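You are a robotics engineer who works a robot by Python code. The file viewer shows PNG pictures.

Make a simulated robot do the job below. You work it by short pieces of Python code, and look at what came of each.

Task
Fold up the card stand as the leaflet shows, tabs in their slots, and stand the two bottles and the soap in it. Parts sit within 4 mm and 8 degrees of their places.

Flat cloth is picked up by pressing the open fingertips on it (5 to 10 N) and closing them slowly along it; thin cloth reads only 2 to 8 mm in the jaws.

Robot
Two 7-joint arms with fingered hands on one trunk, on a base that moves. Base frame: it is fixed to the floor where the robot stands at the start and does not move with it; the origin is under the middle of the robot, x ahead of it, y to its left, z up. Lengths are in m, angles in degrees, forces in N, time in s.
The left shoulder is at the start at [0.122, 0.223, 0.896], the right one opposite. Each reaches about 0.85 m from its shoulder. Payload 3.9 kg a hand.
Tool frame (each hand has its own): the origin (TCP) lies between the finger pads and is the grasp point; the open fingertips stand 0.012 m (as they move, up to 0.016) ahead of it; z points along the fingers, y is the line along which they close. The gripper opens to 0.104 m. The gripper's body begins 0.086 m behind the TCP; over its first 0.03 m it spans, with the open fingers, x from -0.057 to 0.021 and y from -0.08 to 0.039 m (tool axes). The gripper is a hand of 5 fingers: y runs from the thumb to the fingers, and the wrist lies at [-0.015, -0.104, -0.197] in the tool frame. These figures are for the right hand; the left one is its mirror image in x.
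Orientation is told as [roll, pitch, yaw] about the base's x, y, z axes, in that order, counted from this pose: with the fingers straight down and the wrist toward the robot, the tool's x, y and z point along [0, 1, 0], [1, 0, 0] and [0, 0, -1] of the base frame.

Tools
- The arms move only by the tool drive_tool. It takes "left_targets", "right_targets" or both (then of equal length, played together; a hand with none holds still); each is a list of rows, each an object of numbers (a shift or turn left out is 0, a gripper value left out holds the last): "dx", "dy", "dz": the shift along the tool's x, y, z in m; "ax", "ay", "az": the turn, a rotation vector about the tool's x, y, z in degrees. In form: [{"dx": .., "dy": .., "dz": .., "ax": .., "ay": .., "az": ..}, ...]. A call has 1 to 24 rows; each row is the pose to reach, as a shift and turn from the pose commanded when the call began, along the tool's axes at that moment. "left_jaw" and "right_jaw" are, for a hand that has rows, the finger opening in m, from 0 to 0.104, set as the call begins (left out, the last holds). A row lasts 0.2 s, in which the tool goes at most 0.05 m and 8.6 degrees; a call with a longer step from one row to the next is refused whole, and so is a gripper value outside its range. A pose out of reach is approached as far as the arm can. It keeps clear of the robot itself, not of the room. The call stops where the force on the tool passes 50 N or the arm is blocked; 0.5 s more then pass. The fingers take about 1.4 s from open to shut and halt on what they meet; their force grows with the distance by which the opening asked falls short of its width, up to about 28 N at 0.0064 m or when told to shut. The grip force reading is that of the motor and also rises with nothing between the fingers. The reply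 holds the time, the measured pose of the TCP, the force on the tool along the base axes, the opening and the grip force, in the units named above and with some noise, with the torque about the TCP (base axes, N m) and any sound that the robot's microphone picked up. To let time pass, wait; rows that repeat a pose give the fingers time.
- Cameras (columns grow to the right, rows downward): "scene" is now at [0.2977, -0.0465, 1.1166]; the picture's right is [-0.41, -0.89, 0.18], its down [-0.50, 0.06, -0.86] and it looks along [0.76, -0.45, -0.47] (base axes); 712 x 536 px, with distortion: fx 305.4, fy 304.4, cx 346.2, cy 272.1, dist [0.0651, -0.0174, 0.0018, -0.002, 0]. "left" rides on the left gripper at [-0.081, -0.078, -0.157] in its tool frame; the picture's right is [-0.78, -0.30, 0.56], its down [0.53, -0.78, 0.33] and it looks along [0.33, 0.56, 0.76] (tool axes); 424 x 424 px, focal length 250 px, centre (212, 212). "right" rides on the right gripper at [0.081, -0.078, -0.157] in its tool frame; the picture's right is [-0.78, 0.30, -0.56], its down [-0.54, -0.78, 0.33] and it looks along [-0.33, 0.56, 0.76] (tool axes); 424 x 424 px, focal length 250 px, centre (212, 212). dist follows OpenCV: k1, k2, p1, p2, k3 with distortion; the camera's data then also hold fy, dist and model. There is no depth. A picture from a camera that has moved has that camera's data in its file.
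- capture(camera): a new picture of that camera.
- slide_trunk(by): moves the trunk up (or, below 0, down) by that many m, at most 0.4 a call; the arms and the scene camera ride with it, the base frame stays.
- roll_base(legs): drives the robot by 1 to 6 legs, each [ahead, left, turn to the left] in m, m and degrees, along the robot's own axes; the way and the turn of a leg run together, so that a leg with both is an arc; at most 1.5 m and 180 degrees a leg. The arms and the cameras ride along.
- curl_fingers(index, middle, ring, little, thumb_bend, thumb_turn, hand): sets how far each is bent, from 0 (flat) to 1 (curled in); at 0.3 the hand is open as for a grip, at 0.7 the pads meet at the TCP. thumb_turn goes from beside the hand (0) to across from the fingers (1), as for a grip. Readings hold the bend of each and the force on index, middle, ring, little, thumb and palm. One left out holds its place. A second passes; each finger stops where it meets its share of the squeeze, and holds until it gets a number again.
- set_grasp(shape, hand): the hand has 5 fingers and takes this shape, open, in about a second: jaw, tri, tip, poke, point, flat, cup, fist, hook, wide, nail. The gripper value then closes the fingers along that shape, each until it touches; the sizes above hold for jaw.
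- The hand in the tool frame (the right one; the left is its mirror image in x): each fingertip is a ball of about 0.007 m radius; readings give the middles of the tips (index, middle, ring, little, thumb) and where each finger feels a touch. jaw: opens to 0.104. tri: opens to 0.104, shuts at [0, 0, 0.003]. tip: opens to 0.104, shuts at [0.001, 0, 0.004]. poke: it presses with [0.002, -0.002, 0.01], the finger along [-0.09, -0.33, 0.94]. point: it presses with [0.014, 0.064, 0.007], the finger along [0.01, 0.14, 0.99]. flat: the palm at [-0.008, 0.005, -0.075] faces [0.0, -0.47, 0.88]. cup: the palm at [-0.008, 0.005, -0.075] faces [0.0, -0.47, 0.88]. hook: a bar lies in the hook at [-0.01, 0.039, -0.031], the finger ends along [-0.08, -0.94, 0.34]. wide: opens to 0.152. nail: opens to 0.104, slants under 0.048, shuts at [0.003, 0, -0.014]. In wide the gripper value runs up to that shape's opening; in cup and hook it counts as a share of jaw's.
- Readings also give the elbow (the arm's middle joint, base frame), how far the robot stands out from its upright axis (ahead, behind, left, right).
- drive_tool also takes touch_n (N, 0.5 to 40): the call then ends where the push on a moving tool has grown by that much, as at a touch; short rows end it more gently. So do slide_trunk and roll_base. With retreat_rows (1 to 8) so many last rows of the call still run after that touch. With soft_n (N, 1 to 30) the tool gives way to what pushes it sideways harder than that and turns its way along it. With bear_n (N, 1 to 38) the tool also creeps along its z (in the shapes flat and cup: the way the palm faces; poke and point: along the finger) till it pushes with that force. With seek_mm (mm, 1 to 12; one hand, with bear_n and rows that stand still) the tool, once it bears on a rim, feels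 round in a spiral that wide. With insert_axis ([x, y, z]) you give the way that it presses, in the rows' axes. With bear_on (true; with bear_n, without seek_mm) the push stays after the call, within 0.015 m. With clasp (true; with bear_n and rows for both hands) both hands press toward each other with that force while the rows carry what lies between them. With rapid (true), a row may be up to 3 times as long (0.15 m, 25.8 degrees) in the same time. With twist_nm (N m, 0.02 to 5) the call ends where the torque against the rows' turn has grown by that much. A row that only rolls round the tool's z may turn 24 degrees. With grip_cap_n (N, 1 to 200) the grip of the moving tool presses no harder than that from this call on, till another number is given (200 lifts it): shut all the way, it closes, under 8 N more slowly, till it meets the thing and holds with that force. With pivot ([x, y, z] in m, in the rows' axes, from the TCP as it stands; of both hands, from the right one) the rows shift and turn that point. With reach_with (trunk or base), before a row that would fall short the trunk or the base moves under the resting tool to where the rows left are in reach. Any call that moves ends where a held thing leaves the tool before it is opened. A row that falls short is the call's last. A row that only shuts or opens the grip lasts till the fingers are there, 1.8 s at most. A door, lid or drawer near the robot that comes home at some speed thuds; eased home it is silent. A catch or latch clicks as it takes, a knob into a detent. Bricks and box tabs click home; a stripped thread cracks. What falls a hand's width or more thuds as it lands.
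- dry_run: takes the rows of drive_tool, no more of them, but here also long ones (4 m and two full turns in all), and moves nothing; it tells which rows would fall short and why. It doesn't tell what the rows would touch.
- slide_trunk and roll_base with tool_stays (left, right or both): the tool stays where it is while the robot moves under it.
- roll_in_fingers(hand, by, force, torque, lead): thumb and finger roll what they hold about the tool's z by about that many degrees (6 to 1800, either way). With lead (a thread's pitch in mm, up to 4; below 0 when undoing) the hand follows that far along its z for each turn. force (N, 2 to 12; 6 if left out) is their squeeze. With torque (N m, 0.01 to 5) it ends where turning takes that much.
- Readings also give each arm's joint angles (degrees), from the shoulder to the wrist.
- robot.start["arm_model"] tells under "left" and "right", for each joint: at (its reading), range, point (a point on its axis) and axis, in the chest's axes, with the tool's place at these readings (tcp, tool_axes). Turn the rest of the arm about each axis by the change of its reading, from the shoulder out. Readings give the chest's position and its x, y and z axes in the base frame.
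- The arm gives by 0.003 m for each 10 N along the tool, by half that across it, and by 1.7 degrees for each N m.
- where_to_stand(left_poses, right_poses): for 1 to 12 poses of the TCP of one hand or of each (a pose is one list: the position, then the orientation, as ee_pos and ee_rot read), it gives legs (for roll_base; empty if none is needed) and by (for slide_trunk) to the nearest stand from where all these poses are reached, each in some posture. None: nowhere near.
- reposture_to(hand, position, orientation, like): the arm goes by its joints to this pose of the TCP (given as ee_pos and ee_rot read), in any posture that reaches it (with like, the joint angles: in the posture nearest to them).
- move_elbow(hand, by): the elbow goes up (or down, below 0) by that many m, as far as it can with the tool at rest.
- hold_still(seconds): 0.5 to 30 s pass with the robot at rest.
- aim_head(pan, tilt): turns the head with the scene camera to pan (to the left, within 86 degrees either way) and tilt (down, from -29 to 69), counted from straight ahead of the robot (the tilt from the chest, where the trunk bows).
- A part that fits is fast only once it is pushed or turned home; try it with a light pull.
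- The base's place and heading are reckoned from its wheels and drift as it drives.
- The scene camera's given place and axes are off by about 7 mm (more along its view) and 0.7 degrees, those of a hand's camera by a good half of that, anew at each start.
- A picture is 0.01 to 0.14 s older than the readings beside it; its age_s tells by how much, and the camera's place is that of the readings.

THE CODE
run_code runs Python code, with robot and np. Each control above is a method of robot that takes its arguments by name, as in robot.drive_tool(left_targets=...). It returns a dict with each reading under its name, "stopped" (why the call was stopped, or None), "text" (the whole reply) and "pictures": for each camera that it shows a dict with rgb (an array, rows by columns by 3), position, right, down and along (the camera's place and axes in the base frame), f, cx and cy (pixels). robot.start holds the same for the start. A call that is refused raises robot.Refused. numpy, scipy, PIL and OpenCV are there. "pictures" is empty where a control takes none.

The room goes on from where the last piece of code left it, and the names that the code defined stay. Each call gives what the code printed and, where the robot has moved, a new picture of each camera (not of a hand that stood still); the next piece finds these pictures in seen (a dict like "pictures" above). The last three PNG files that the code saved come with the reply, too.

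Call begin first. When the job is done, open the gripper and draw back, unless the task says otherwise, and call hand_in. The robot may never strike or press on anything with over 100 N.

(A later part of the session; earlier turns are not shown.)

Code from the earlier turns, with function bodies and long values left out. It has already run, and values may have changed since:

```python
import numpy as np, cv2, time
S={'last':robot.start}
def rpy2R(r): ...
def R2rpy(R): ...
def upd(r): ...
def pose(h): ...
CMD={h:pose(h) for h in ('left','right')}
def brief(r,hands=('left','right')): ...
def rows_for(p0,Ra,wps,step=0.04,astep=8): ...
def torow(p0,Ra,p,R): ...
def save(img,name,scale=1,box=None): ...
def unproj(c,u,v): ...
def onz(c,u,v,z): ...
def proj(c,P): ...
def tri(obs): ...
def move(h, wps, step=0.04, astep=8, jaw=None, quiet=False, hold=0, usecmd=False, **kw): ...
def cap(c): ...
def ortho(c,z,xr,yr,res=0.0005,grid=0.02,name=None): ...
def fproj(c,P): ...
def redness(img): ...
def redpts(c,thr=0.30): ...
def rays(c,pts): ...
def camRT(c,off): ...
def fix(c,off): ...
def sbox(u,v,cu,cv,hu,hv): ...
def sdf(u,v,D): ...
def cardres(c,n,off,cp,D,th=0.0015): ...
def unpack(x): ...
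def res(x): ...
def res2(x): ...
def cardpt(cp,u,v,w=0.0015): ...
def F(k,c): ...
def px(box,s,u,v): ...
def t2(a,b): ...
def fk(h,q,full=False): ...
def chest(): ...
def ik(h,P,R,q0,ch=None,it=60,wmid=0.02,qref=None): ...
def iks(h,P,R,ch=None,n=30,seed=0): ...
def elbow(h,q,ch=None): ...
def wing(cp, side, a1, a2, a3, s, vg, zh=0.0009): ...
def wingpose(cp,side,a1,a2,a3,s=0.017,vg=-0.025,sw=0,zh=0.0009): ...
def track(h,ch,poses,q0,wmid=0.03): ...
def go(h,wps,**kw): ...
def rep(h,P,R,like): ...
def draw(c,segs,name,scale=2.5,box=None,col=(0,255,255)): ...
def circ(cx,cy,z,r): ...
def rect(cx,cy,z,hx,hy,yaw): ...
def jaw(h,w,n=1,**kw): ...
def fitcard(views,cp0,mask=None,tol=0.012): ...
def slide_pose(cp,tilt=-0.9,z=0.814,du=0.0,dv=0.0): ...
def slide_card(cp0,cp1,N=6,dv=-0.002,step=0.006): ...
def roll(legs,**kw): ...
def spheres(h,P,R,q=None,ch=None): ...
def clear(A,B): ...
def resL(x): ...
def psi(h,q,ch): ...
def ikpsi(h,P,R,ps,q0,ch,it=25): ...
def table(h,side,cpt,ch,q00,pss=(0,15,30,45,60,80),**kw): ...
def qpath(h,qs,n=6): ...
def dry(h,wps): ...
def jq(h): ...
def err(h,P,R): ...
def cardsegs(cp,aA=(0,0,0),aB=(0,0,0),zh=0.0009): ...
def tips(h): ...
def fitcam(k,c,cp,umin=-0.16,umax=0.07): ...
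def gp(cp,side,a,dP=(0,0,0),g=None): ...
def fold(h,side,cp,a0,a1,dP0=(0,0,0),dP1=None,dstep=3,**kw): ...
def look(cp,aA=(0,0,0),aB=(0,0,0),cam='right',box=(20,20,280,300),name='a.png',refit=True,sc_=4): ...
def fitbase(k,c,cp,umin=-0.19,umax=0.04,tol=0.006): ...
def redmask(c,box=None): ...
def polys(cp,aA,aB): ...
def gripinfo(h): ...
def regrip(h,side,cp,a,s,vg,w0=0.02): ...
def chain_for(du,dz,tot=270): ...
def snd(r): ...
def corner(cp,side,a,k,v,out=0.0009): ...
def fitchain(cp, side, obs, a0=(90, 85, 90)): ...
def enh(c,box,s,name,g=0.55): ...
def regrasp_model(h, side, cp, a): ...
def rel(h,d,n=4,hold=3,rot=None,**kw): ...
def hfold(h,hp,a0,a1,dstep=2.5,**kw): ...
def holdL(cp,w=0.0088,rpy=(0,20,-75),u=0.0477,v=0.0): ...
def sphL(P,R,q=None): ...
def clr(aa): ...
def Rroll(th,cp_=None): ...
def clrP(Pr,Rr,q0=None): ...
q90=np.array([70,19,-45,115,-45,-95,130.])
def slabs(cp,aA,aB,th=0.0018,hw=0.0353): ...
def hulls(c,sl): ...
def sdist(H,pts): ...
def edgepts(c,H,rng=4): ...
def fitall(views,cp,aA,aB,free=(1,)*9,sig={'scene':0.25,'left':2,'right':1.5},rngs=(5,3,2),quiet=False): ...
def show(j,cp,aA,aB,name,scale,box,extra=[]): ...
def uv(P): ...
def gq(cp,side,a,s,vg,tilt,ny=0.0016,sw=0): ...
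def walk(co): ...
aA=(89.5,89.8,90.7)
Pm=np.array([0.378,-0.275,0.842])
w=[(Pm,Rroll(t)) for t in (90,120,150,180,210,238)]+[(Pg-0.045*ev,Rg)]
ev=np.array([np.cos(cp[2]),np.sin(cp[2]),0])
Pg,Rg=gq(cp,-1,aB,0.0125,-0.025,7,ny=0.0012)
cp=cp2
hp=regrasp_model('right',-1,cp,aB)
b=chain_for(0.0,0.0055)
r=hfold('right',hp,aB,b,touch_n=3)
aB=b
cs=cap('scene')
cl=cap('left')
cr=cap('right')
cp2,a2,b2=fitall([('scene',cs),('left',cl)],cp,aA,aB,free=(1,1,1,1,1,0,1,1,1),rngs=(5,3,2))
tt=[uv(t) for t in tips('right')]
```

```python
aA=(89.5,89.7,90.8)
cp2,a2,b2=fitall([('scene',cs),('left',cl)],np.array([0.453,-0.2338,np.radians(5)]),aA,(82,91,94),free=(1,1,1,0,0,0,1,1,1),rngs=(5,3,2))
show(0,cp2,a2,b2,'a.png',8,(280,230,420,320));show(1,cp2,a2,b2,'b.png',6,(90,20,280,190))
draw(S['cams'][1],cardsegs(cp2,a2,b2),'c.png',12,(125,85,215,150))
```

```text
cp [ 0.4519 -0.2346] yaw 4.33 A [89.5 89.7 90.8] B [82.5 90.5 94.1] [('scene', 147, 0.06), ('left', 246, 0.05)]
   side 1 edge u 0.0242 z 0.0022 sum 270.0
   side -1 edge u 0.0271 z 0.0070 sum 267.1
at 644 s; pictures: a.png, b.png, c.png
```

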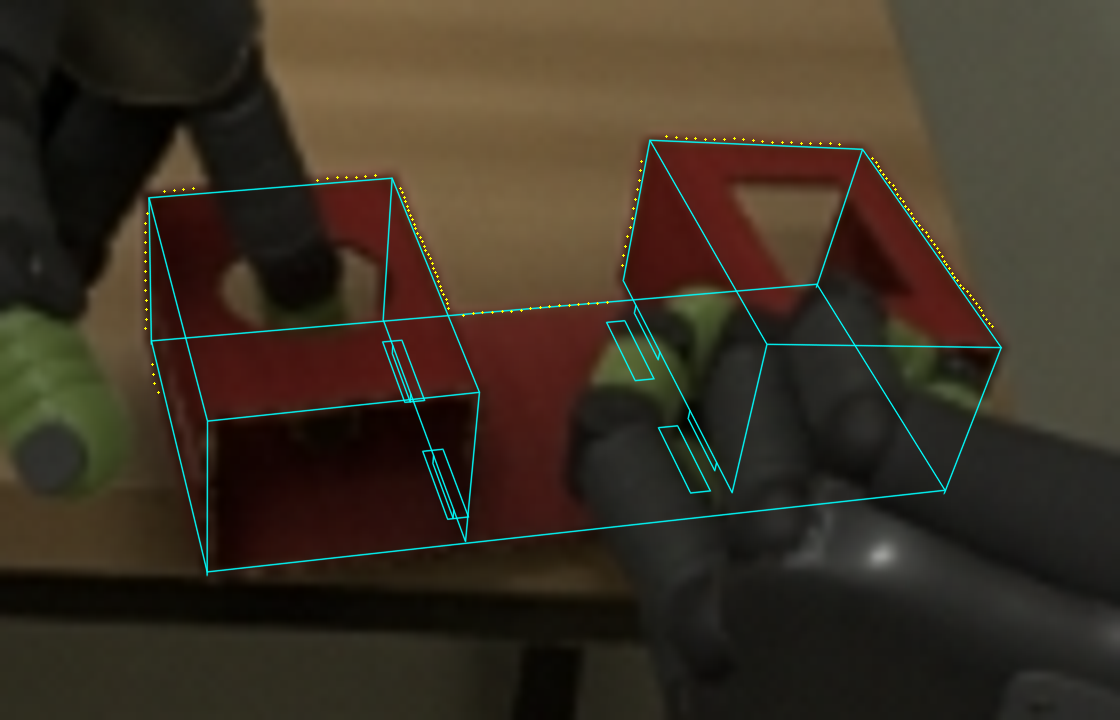

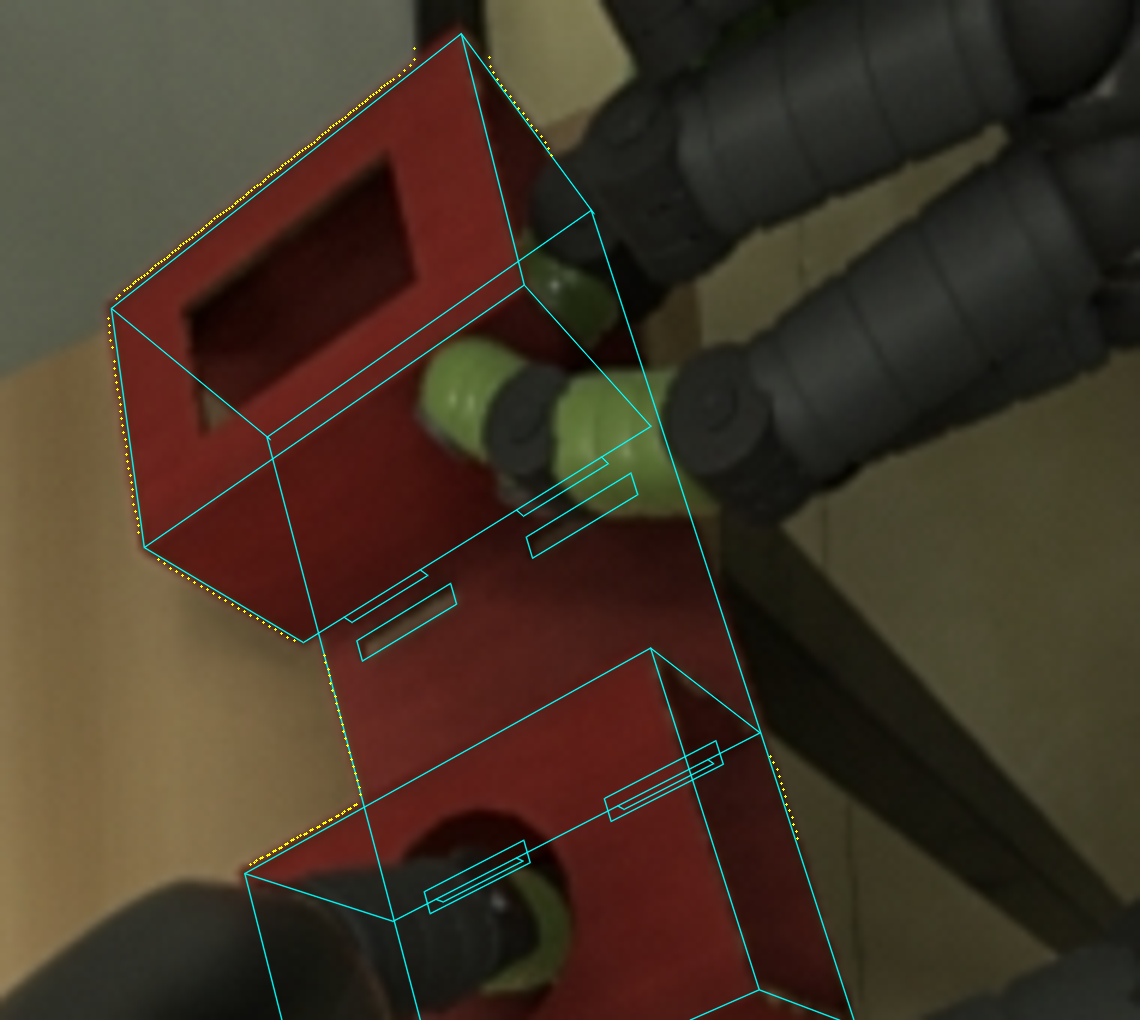

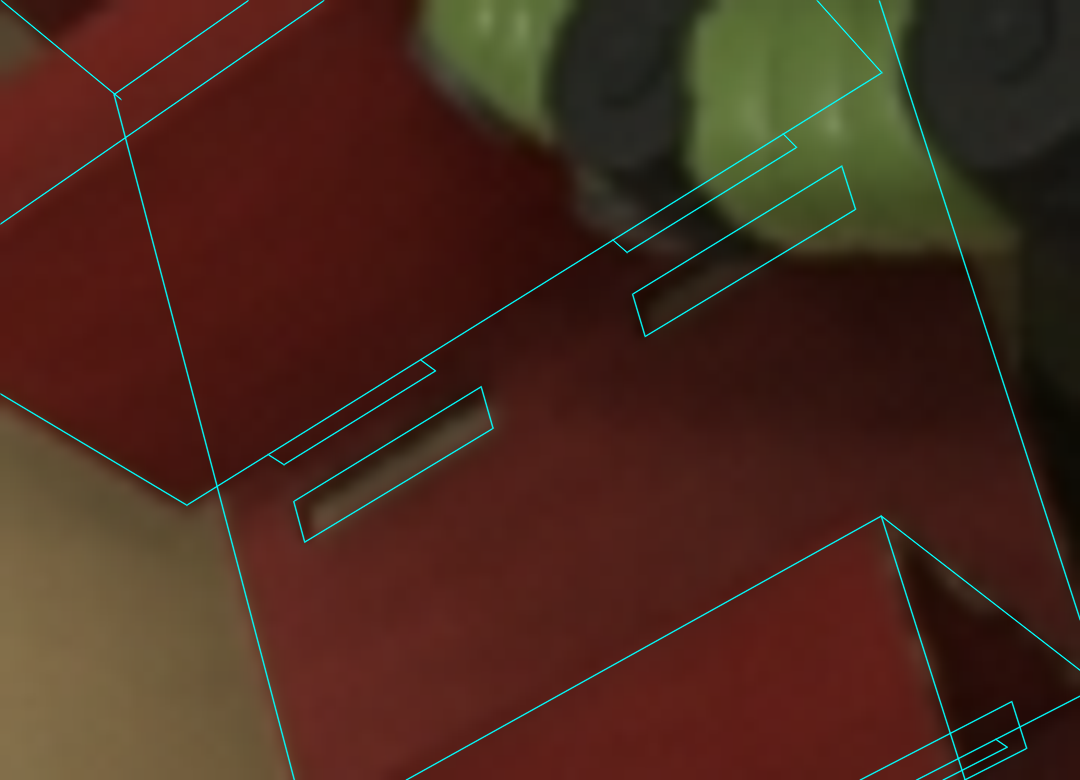

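```python
cp=cp2; aB=b2
hp=regrasp_model('right',-1,cp,aB)
b=chain_for(0.0,0.0042)
r=hfold('right',hp,aB,b,touch_n=3,dstep=1.5); aB=b
cs=cap('scene'); cl=cap('left')
cp2,a2,b2=fitall([('scene',cs),('left',cl)],cp,aA,aB,free=(1,1,1,0,0,0,1,1,1),rngs=(4,3,2))
show(0,cp2,a2,b2,'a.png',8,(280,230,420,320));show(1,cp2,a2,b2,'b.png',6,(90,20,280,190))
draw(S['cams'][1],cardsegs(cp2,a2,b2),'c.png',12,(125,85,215,150))
print(S['last']['left_finger forces'],uv(tips('left')[0]))
```

```text
hand in wall frame (s,n,v) [ 0.0125 -0.0002 -0.0234]
(90.3, 84.6, 95.1) stop: None [ 0.2  0.9 -2.1] [ 0.  -0.1 -0.2] F [-0.35, -1.48, 0.49] ff [6.5, 4.3, 0.0, 0.0, 12.3, 0.0] | hold [-0.5, 1.2, 3.5]
cp [ 0.453  -0.2332] yaw 3.84 A [89.5 89.7 90.8] B [84.4 91.1 90.2] [('scene', 149, 0.07), ('left', 235, 0.05)]
   side 1 edge u 0.0242 z 0.0022 sum 270.0
   side -1 edge u 0.0249 z 0.0052 sum 265.7
[3.8, 0.0, 0.0, 0.0, 0.1, 0.0] [0.0439 0.0035 0.007 ]
at 646 s; pictures: scene, right, a.png, b.png, c.png
```

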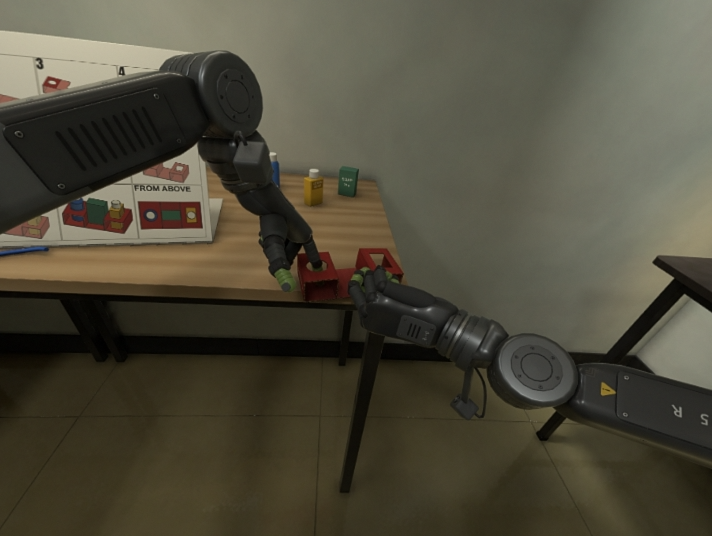

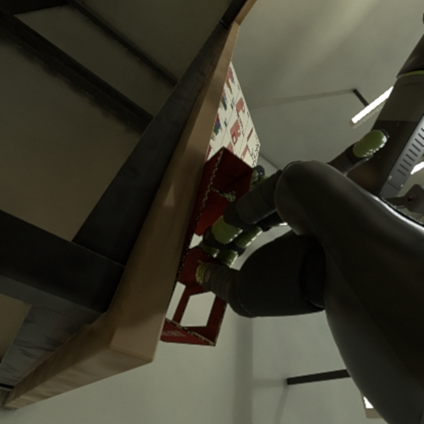

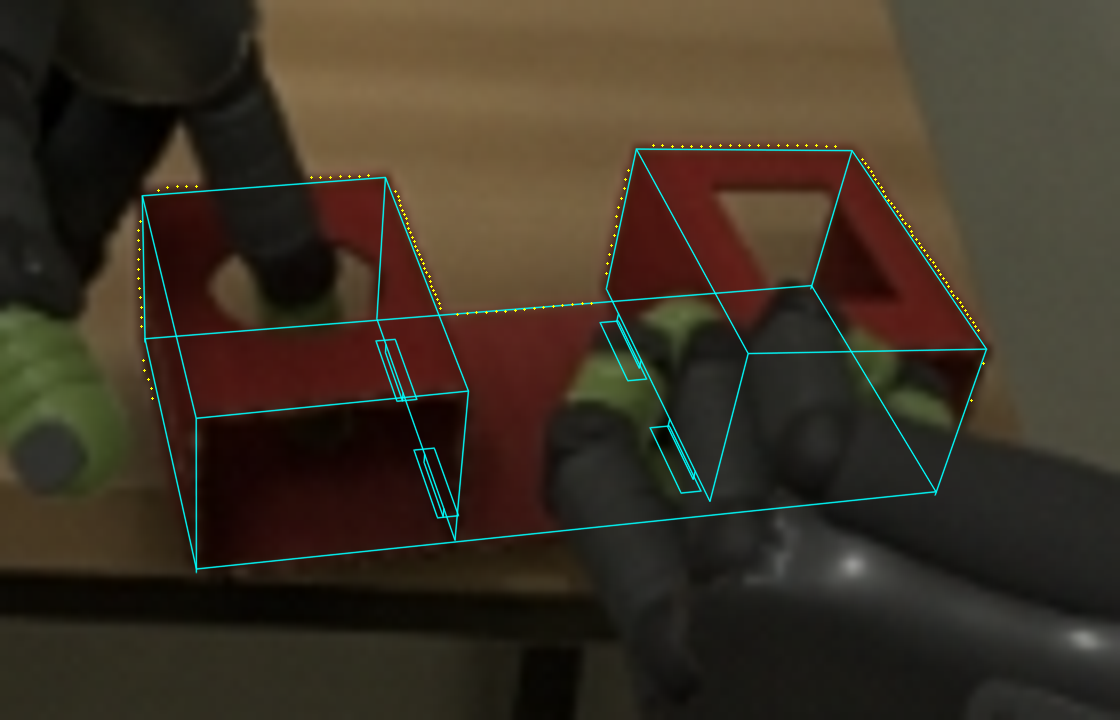

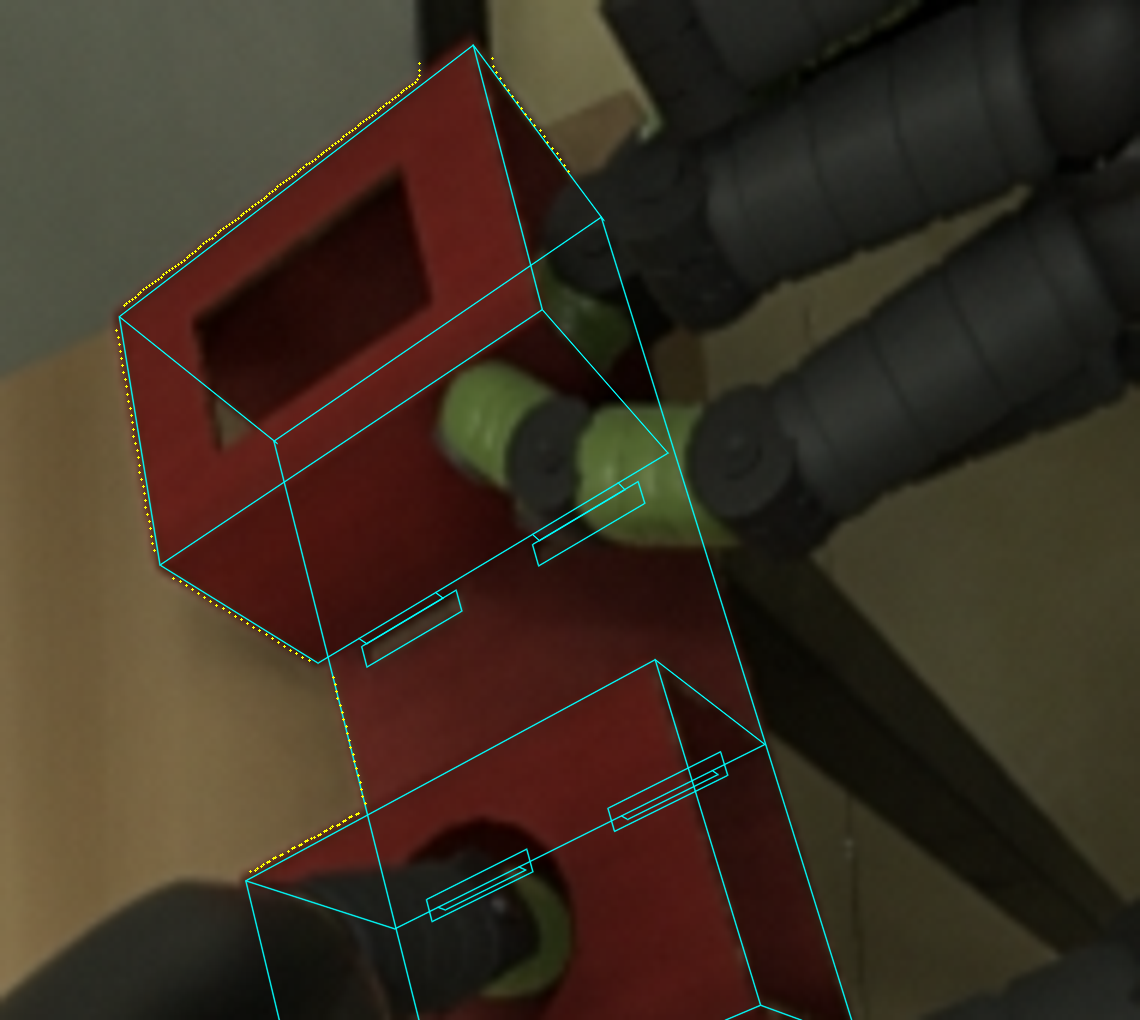

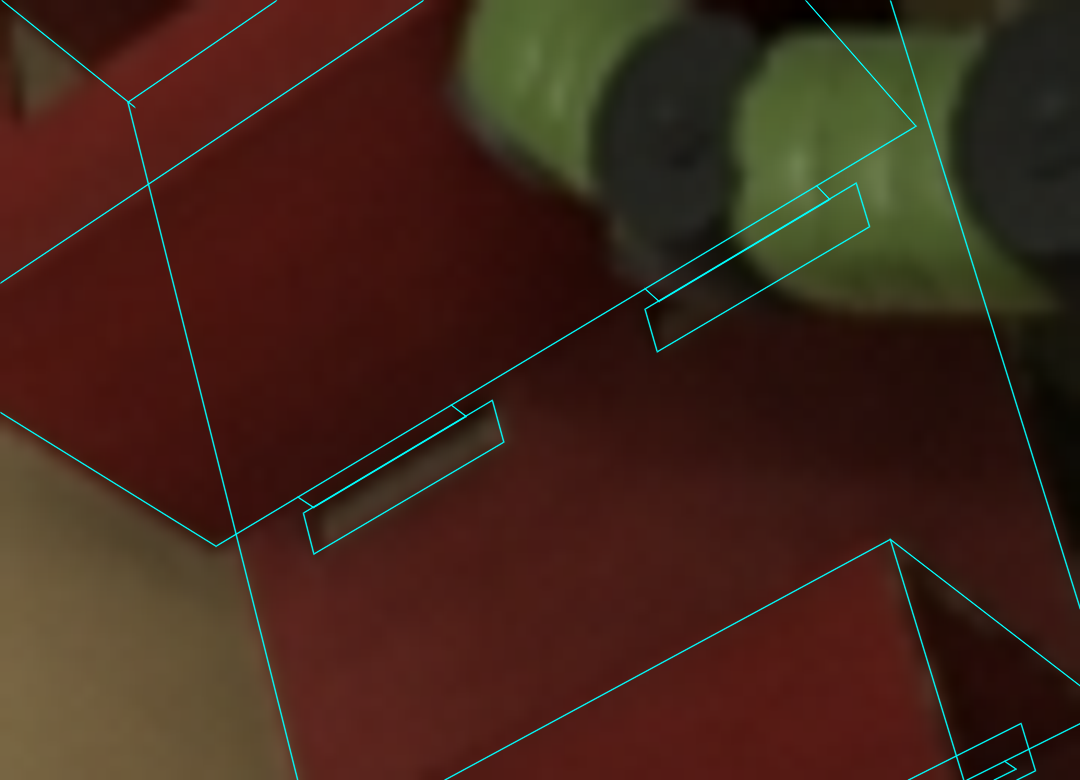

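```python
r=rel('left',[0,0,-0.001],n=2,hold=4)
cp=cp2; aB=b2
hp=regrasp_model('right',-1,cp,aB)
b=chain_for(-0.001,0.0052)
r=hfold('right',hp,aB,b,touch_n=3,dstep=1.0); aB=b
cs=cap('scene'); cl=cap('left')
cp2,a2,b2=fitall([('scene',cs),('left',cl)],cp,aA,aB,free=(1,1,1,0,0,0,1,1,1),rngs=(4,3,2))
show(0,cp2,a2,b2,'a.png',8,(280,230,420,320));show(1,cp2,a2,b2,'b.png',6,(90,20,280,190))
draw(S['cams'][1],cardsegs(cp2,a2,b2),'c.png',12,(125,85,215,150))
cp=cp2; print(S['last']['left_finger forces'],uv(tips('left')[0]))
```

```text
t 647.5 stopped: None
  left [0.437, -0.1135, 0.825] [0.1, 19.0, -72.9] F [0.3, 1.0, 4.8] w 0.1383 ff [4.2, 0.1, 0.1, 0.0, 0.0, 0.0]
   mean [-0.15, 1.31, 4.25]
hand in wall frame (s,n,v) [ 0.0121 -0.0014 -0.0244]
(92.1, 81.6, 96.3) stop: None [ 0.3 -0.4 -0. ] [ 0.1  0.1 -0.2] F [-0.54, -2.05, -0.62] ff [6.3, 3.5, 0.1, 0.0, 11.7, 0.0] | hold [0.0, 0.9, 4.7]
cp [ 0.4532 -0.233 ] yaw 3.51 A [89.5 89.7 90.8] B [89.8 83.3 93.3] [('scene', 148, 0.07), ('left', 232, 0.05)]
   side 1 edge u 0.0242 z 0.0022 sum 270.0
   side -1 edge u 0.0222 z 0.0073 sum 266.4
[4.3, 0.0, 0.0, 0.0, 0.0, 0.1] [0.0427 0.0014 0.007 ]
at 650 s; pictures: scene, right, a.png, b.png, c.png
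```

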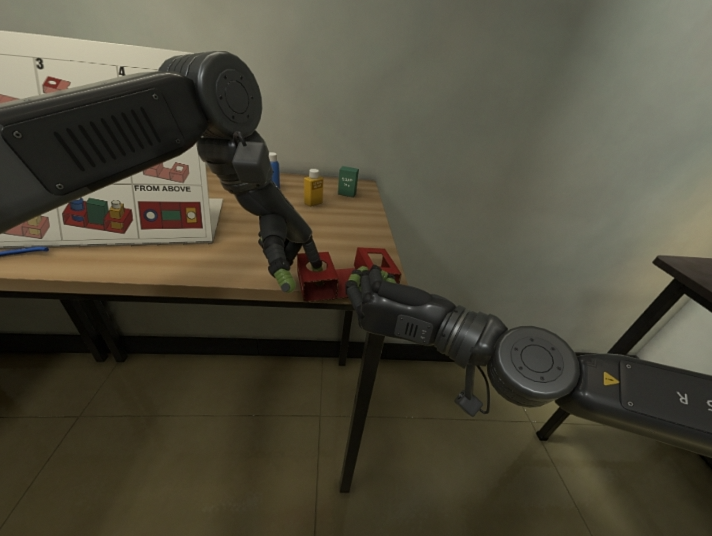

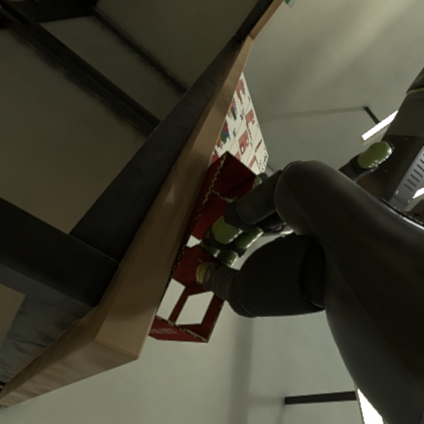

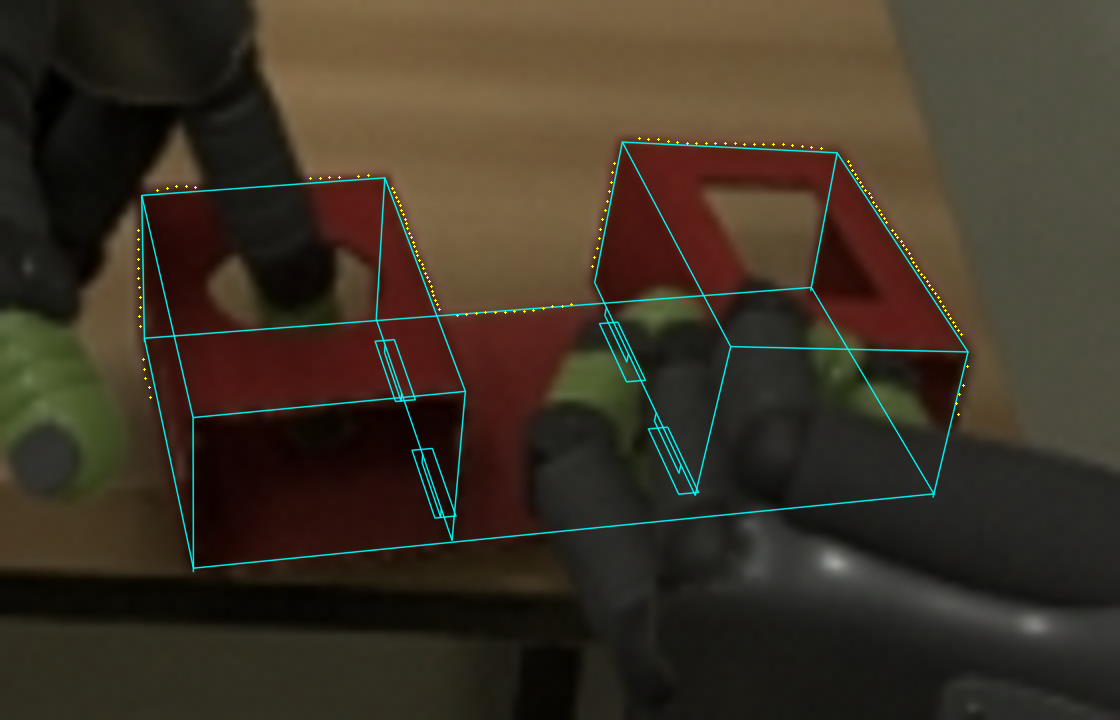

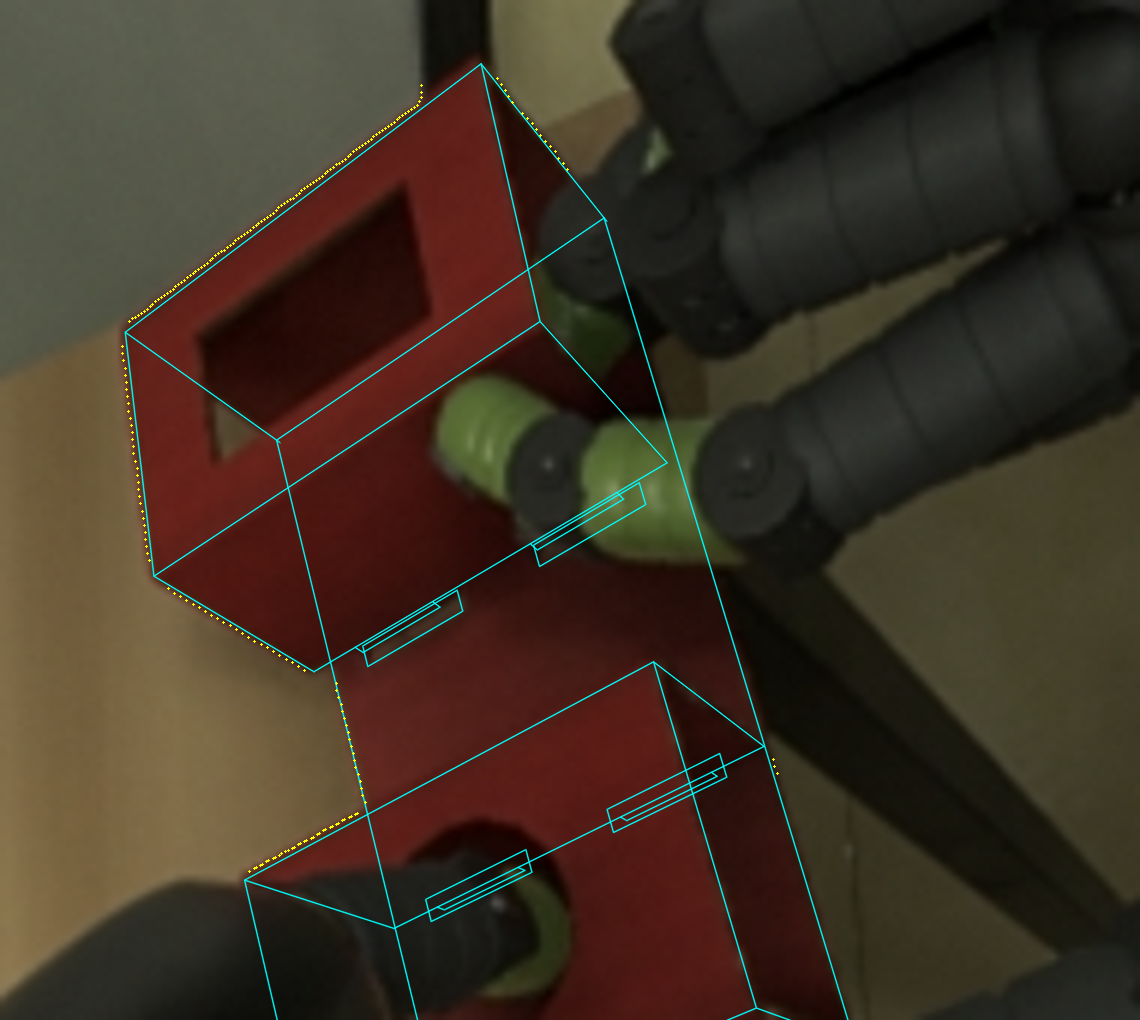

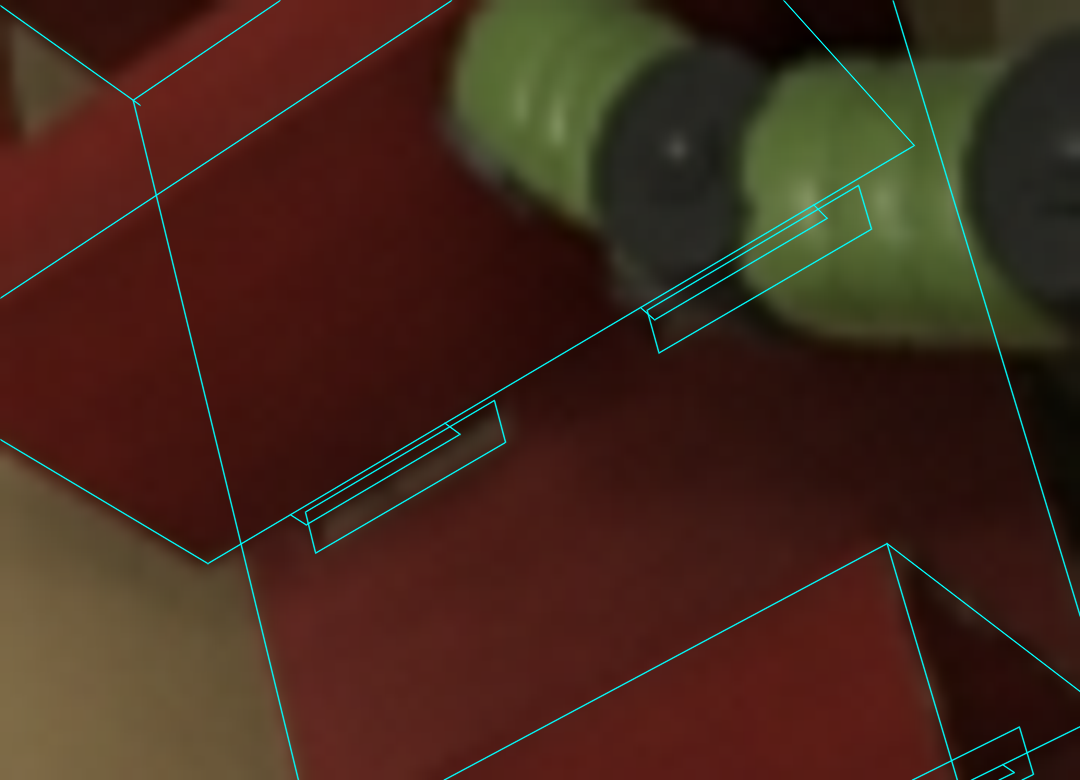

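```python
aB=b2
hp=regrasp_model('right',-1,cp,aB)
b=chain_for(0.0,0.0040)
r=hfold('right',hp,aB,b,touch_n=3,dstep=1.0); aB=b
cs=cap('scene'); cl=cap('left')
cp2,a2,b2=fitall([('scene',cs),('left',cl)],cp,aA,aB,free=(1,1,1,0,0,0,1,1,1),rngs=(4,3,2))
show(1,cp2,a2,b2,'b.png',6,(90,20,280,190))
draw(S['cams'][1],cardsegs(cp2,a2,b2),'c.png',12,(125,85,215,150))
cp=cp2; print(S['last']['left_finger forces'],uv(tips('left')[0]),[uv(t) for t in tips('right')])
```

```text
hand in wall frame (s,n,v) [ 0.0127 -0.0017 -0.0245]
(90.3, 84.9, 94.8) stop: None [ 0.4  0.2 -1.2] [-0.   0.  -0.2] F [-0.58, -1.98, -0.09] ff [6.8, 3.8, 0.0, 0.0, 12.5, 0.0] | hold [0.5, 1.8, 4.6]
cp [ 0.4539 -0.2329] yaw 3.87 A [89.5 89.7 90.8] B [91.4 83.8 97.7] [('scene', 154, 0.07), ('left', 222, 0.06)]
   side 1 edge u 0.0242 z 0.0022 sum 270.0
   side -1 edge u 0.0249 z 0.0055 sum 272.9
[4.3, 0.0, 0.0, 0.0, 0.0, 0.1] [0.0427 0.0012 0.007 ] [array([-0.0182, -0.021 ,  0.0166]), array([-0.0156, -0.0211,  0.0338]), array([-0.0255, -0.0909,  0.0515]), array([-0.0242, -0.0952,  0.0638]), array([-0.0288, -0.0214,  0.0269])]
at 652 s; pictures: scene, right, b.png, c.png
```

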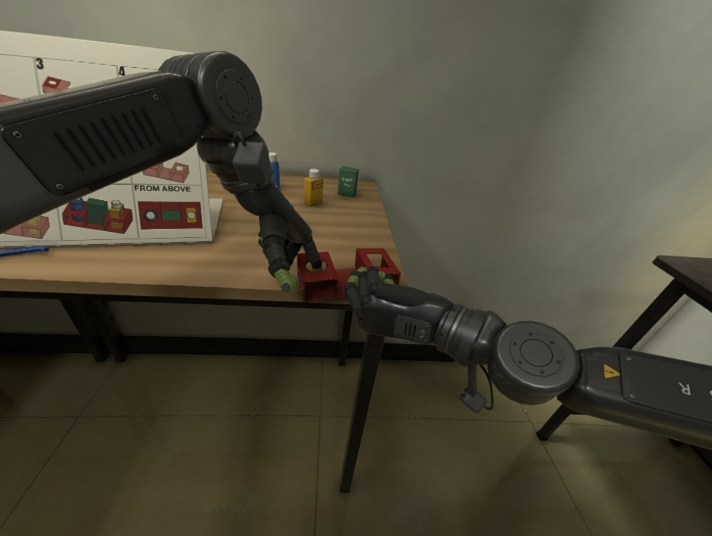

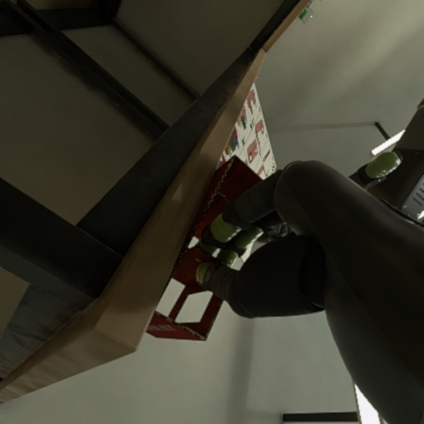

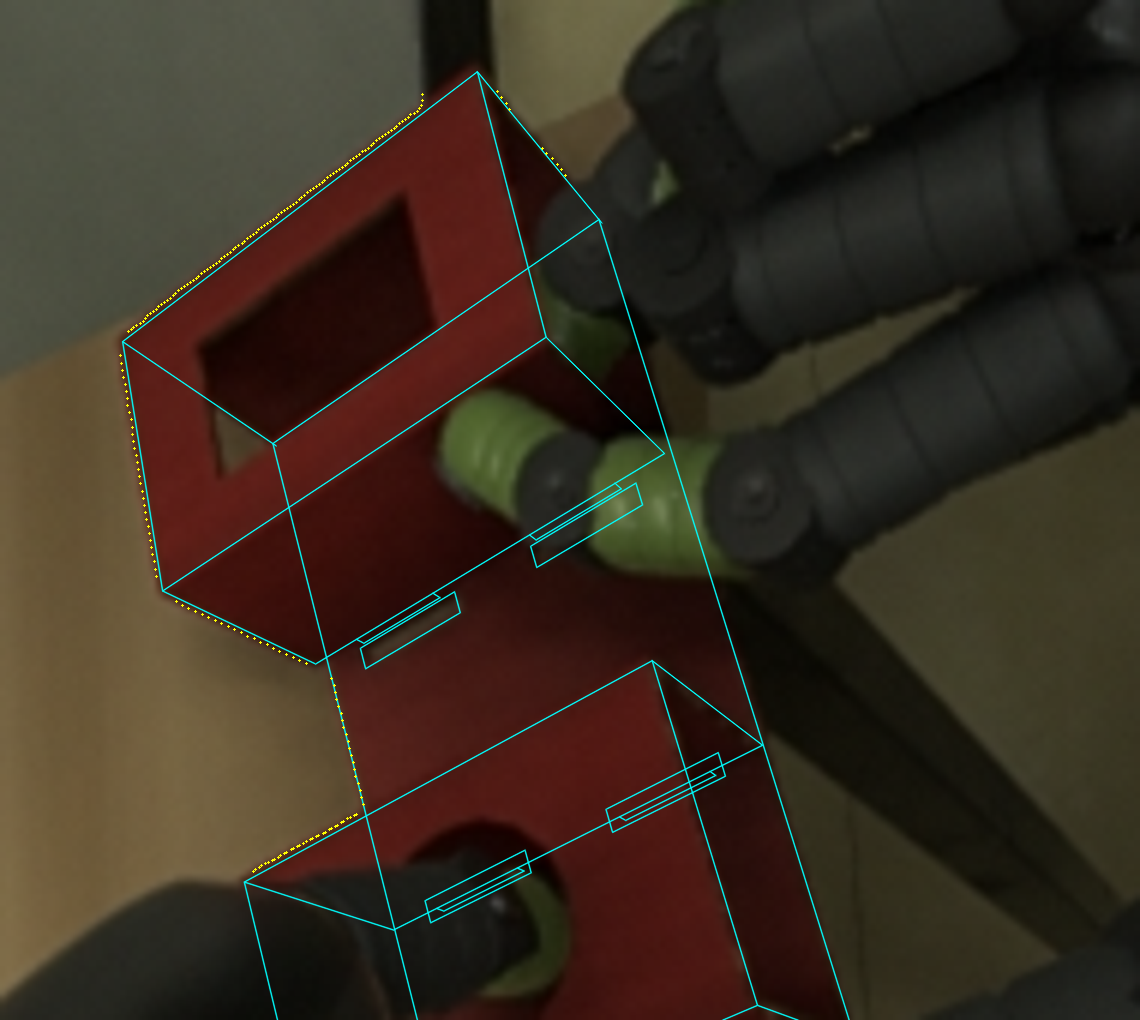

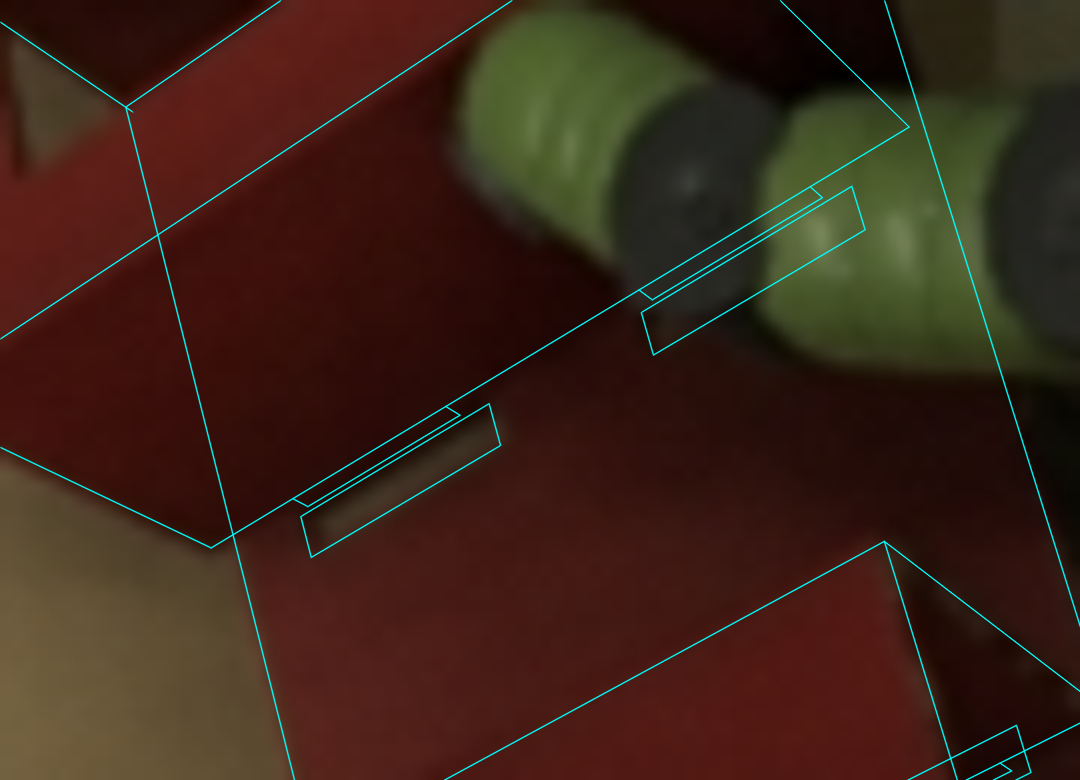

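```python
aB=b2
hp=regrasp_model('right',-1,cp,aB)
b=chain_for(-0.0006,0.0033,tot=270.8)
r=hfold('right',hp,aB,b,touch_n=3,dstep=1.0); aB=b
cs=cap('scene'); cl=cap('left')
cp2,a2,b2=fitall([('scene',cs),('left',cl)],cp,aA,aB,free=(1,1,1,0,0,0,1,1,1),rngs=(4,3,2))
tip=corner(cp2,-1,b2,3,0,0); ue=(tip[:2]-cp2[:2])@(-np.array([-np.sin(cp2[2]),np.cos(cp2[2])]))
if abs(ue-0.02385)<0.0006:
    P,R=CMD['right']
    w=[(P+[0,0,-d_],R) for d_ in np.arange(0.0005,0.0066,0.0005)]
    r=move('right',w,usecmd=True,hold=2,touch_n=3); snd(r)
    cs=cap('scene'); cl=cap('left')
    cp2,a2,b2=fitall([('scene',cs),('left',cl)],cp2,aA,(90,90,90),free=(1,1,1,0,0,0,1,1,1),rngs=(4,3,2))
show(0,cp2,a2,b2,'a.png',8,(280,230,420,320));show(1,cp2,a2,b2,'b.png',6,(90,20,280,190))
draw(S['cams'][1],cardsegs(cp2,a2,b2),'c.png',12,(125,85,215,150))
cp=cp2; print(S['last']['left_finger forces'],uv(tips('left')[0]),[uv(t) for t in tips('right')])
```

```text
hand in wall frame (s,n,v) [ 0.0126 -0.0018 -0.0253]
(91.2, 84.9, 94.8) stop: None [-0.5 -0.3 -0. ] [-0.1 -0.  -0.3] F [-0.5, -1.78, -0.08] ff [6.7, 4.3, 0.0, 0.1, 12.2, 0.0] | hold [0.4, 0.9, 4.3]
cp [ 0.4535 -0.2328] yaw 3.71 A [89.5 89.7 90.8] B [91.3 85.2 94.8] [('scene', 150, 0.07), ('left', 234, 0.07)]
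   side 1 edge u 0.0242 z 0.0022 sum 270.0
   side -1 edge u 0.0240 z 0.0044 sum 271.3
t 655.2 stopped: stopped in row 10 (right hand): the force on the tool changed by as much as was asked; the commanded pose now lies on the row's line, as far along as the tool got
  right [0.4306, -0.2562, 0.8244] [-89.6, 3.6, 94.8] F [-0.3, -0.9, 2.4] w 0.0 ff [6.9, 3.9, 0.1, 0.0, 12.1, 0.1]
   | heard click, click
cp [ 0.4538 -0.233 ] yaw 3.66 A [89.5 89.7 90.8] B [91.5 87.4 92.9] [('scene', 154, 0.06), ('left', 236, 0.06)]
   side 1 edge u 0.0242 z 0.0022 sum 270.0
   side -1 edge u 0.0241 z 0.0024 sum 271.8
[1.5, 0.0, 0.0, 0.1, 0.1, 0.0] [0.0427 0.0017 0.0077] [array([-0.0177, -0.0208,  0.015 ]), array([-0.0157, -0.0208,  0.0323]), array([-0.0264, -0.0906,  0.0497]), array([-0.0256, -0.0949,  0.062 ]), array([-0.0287, -0.0211,  0.0249])]
at 655 s; pictures: scene, right, a.png, b.png, c.png
```

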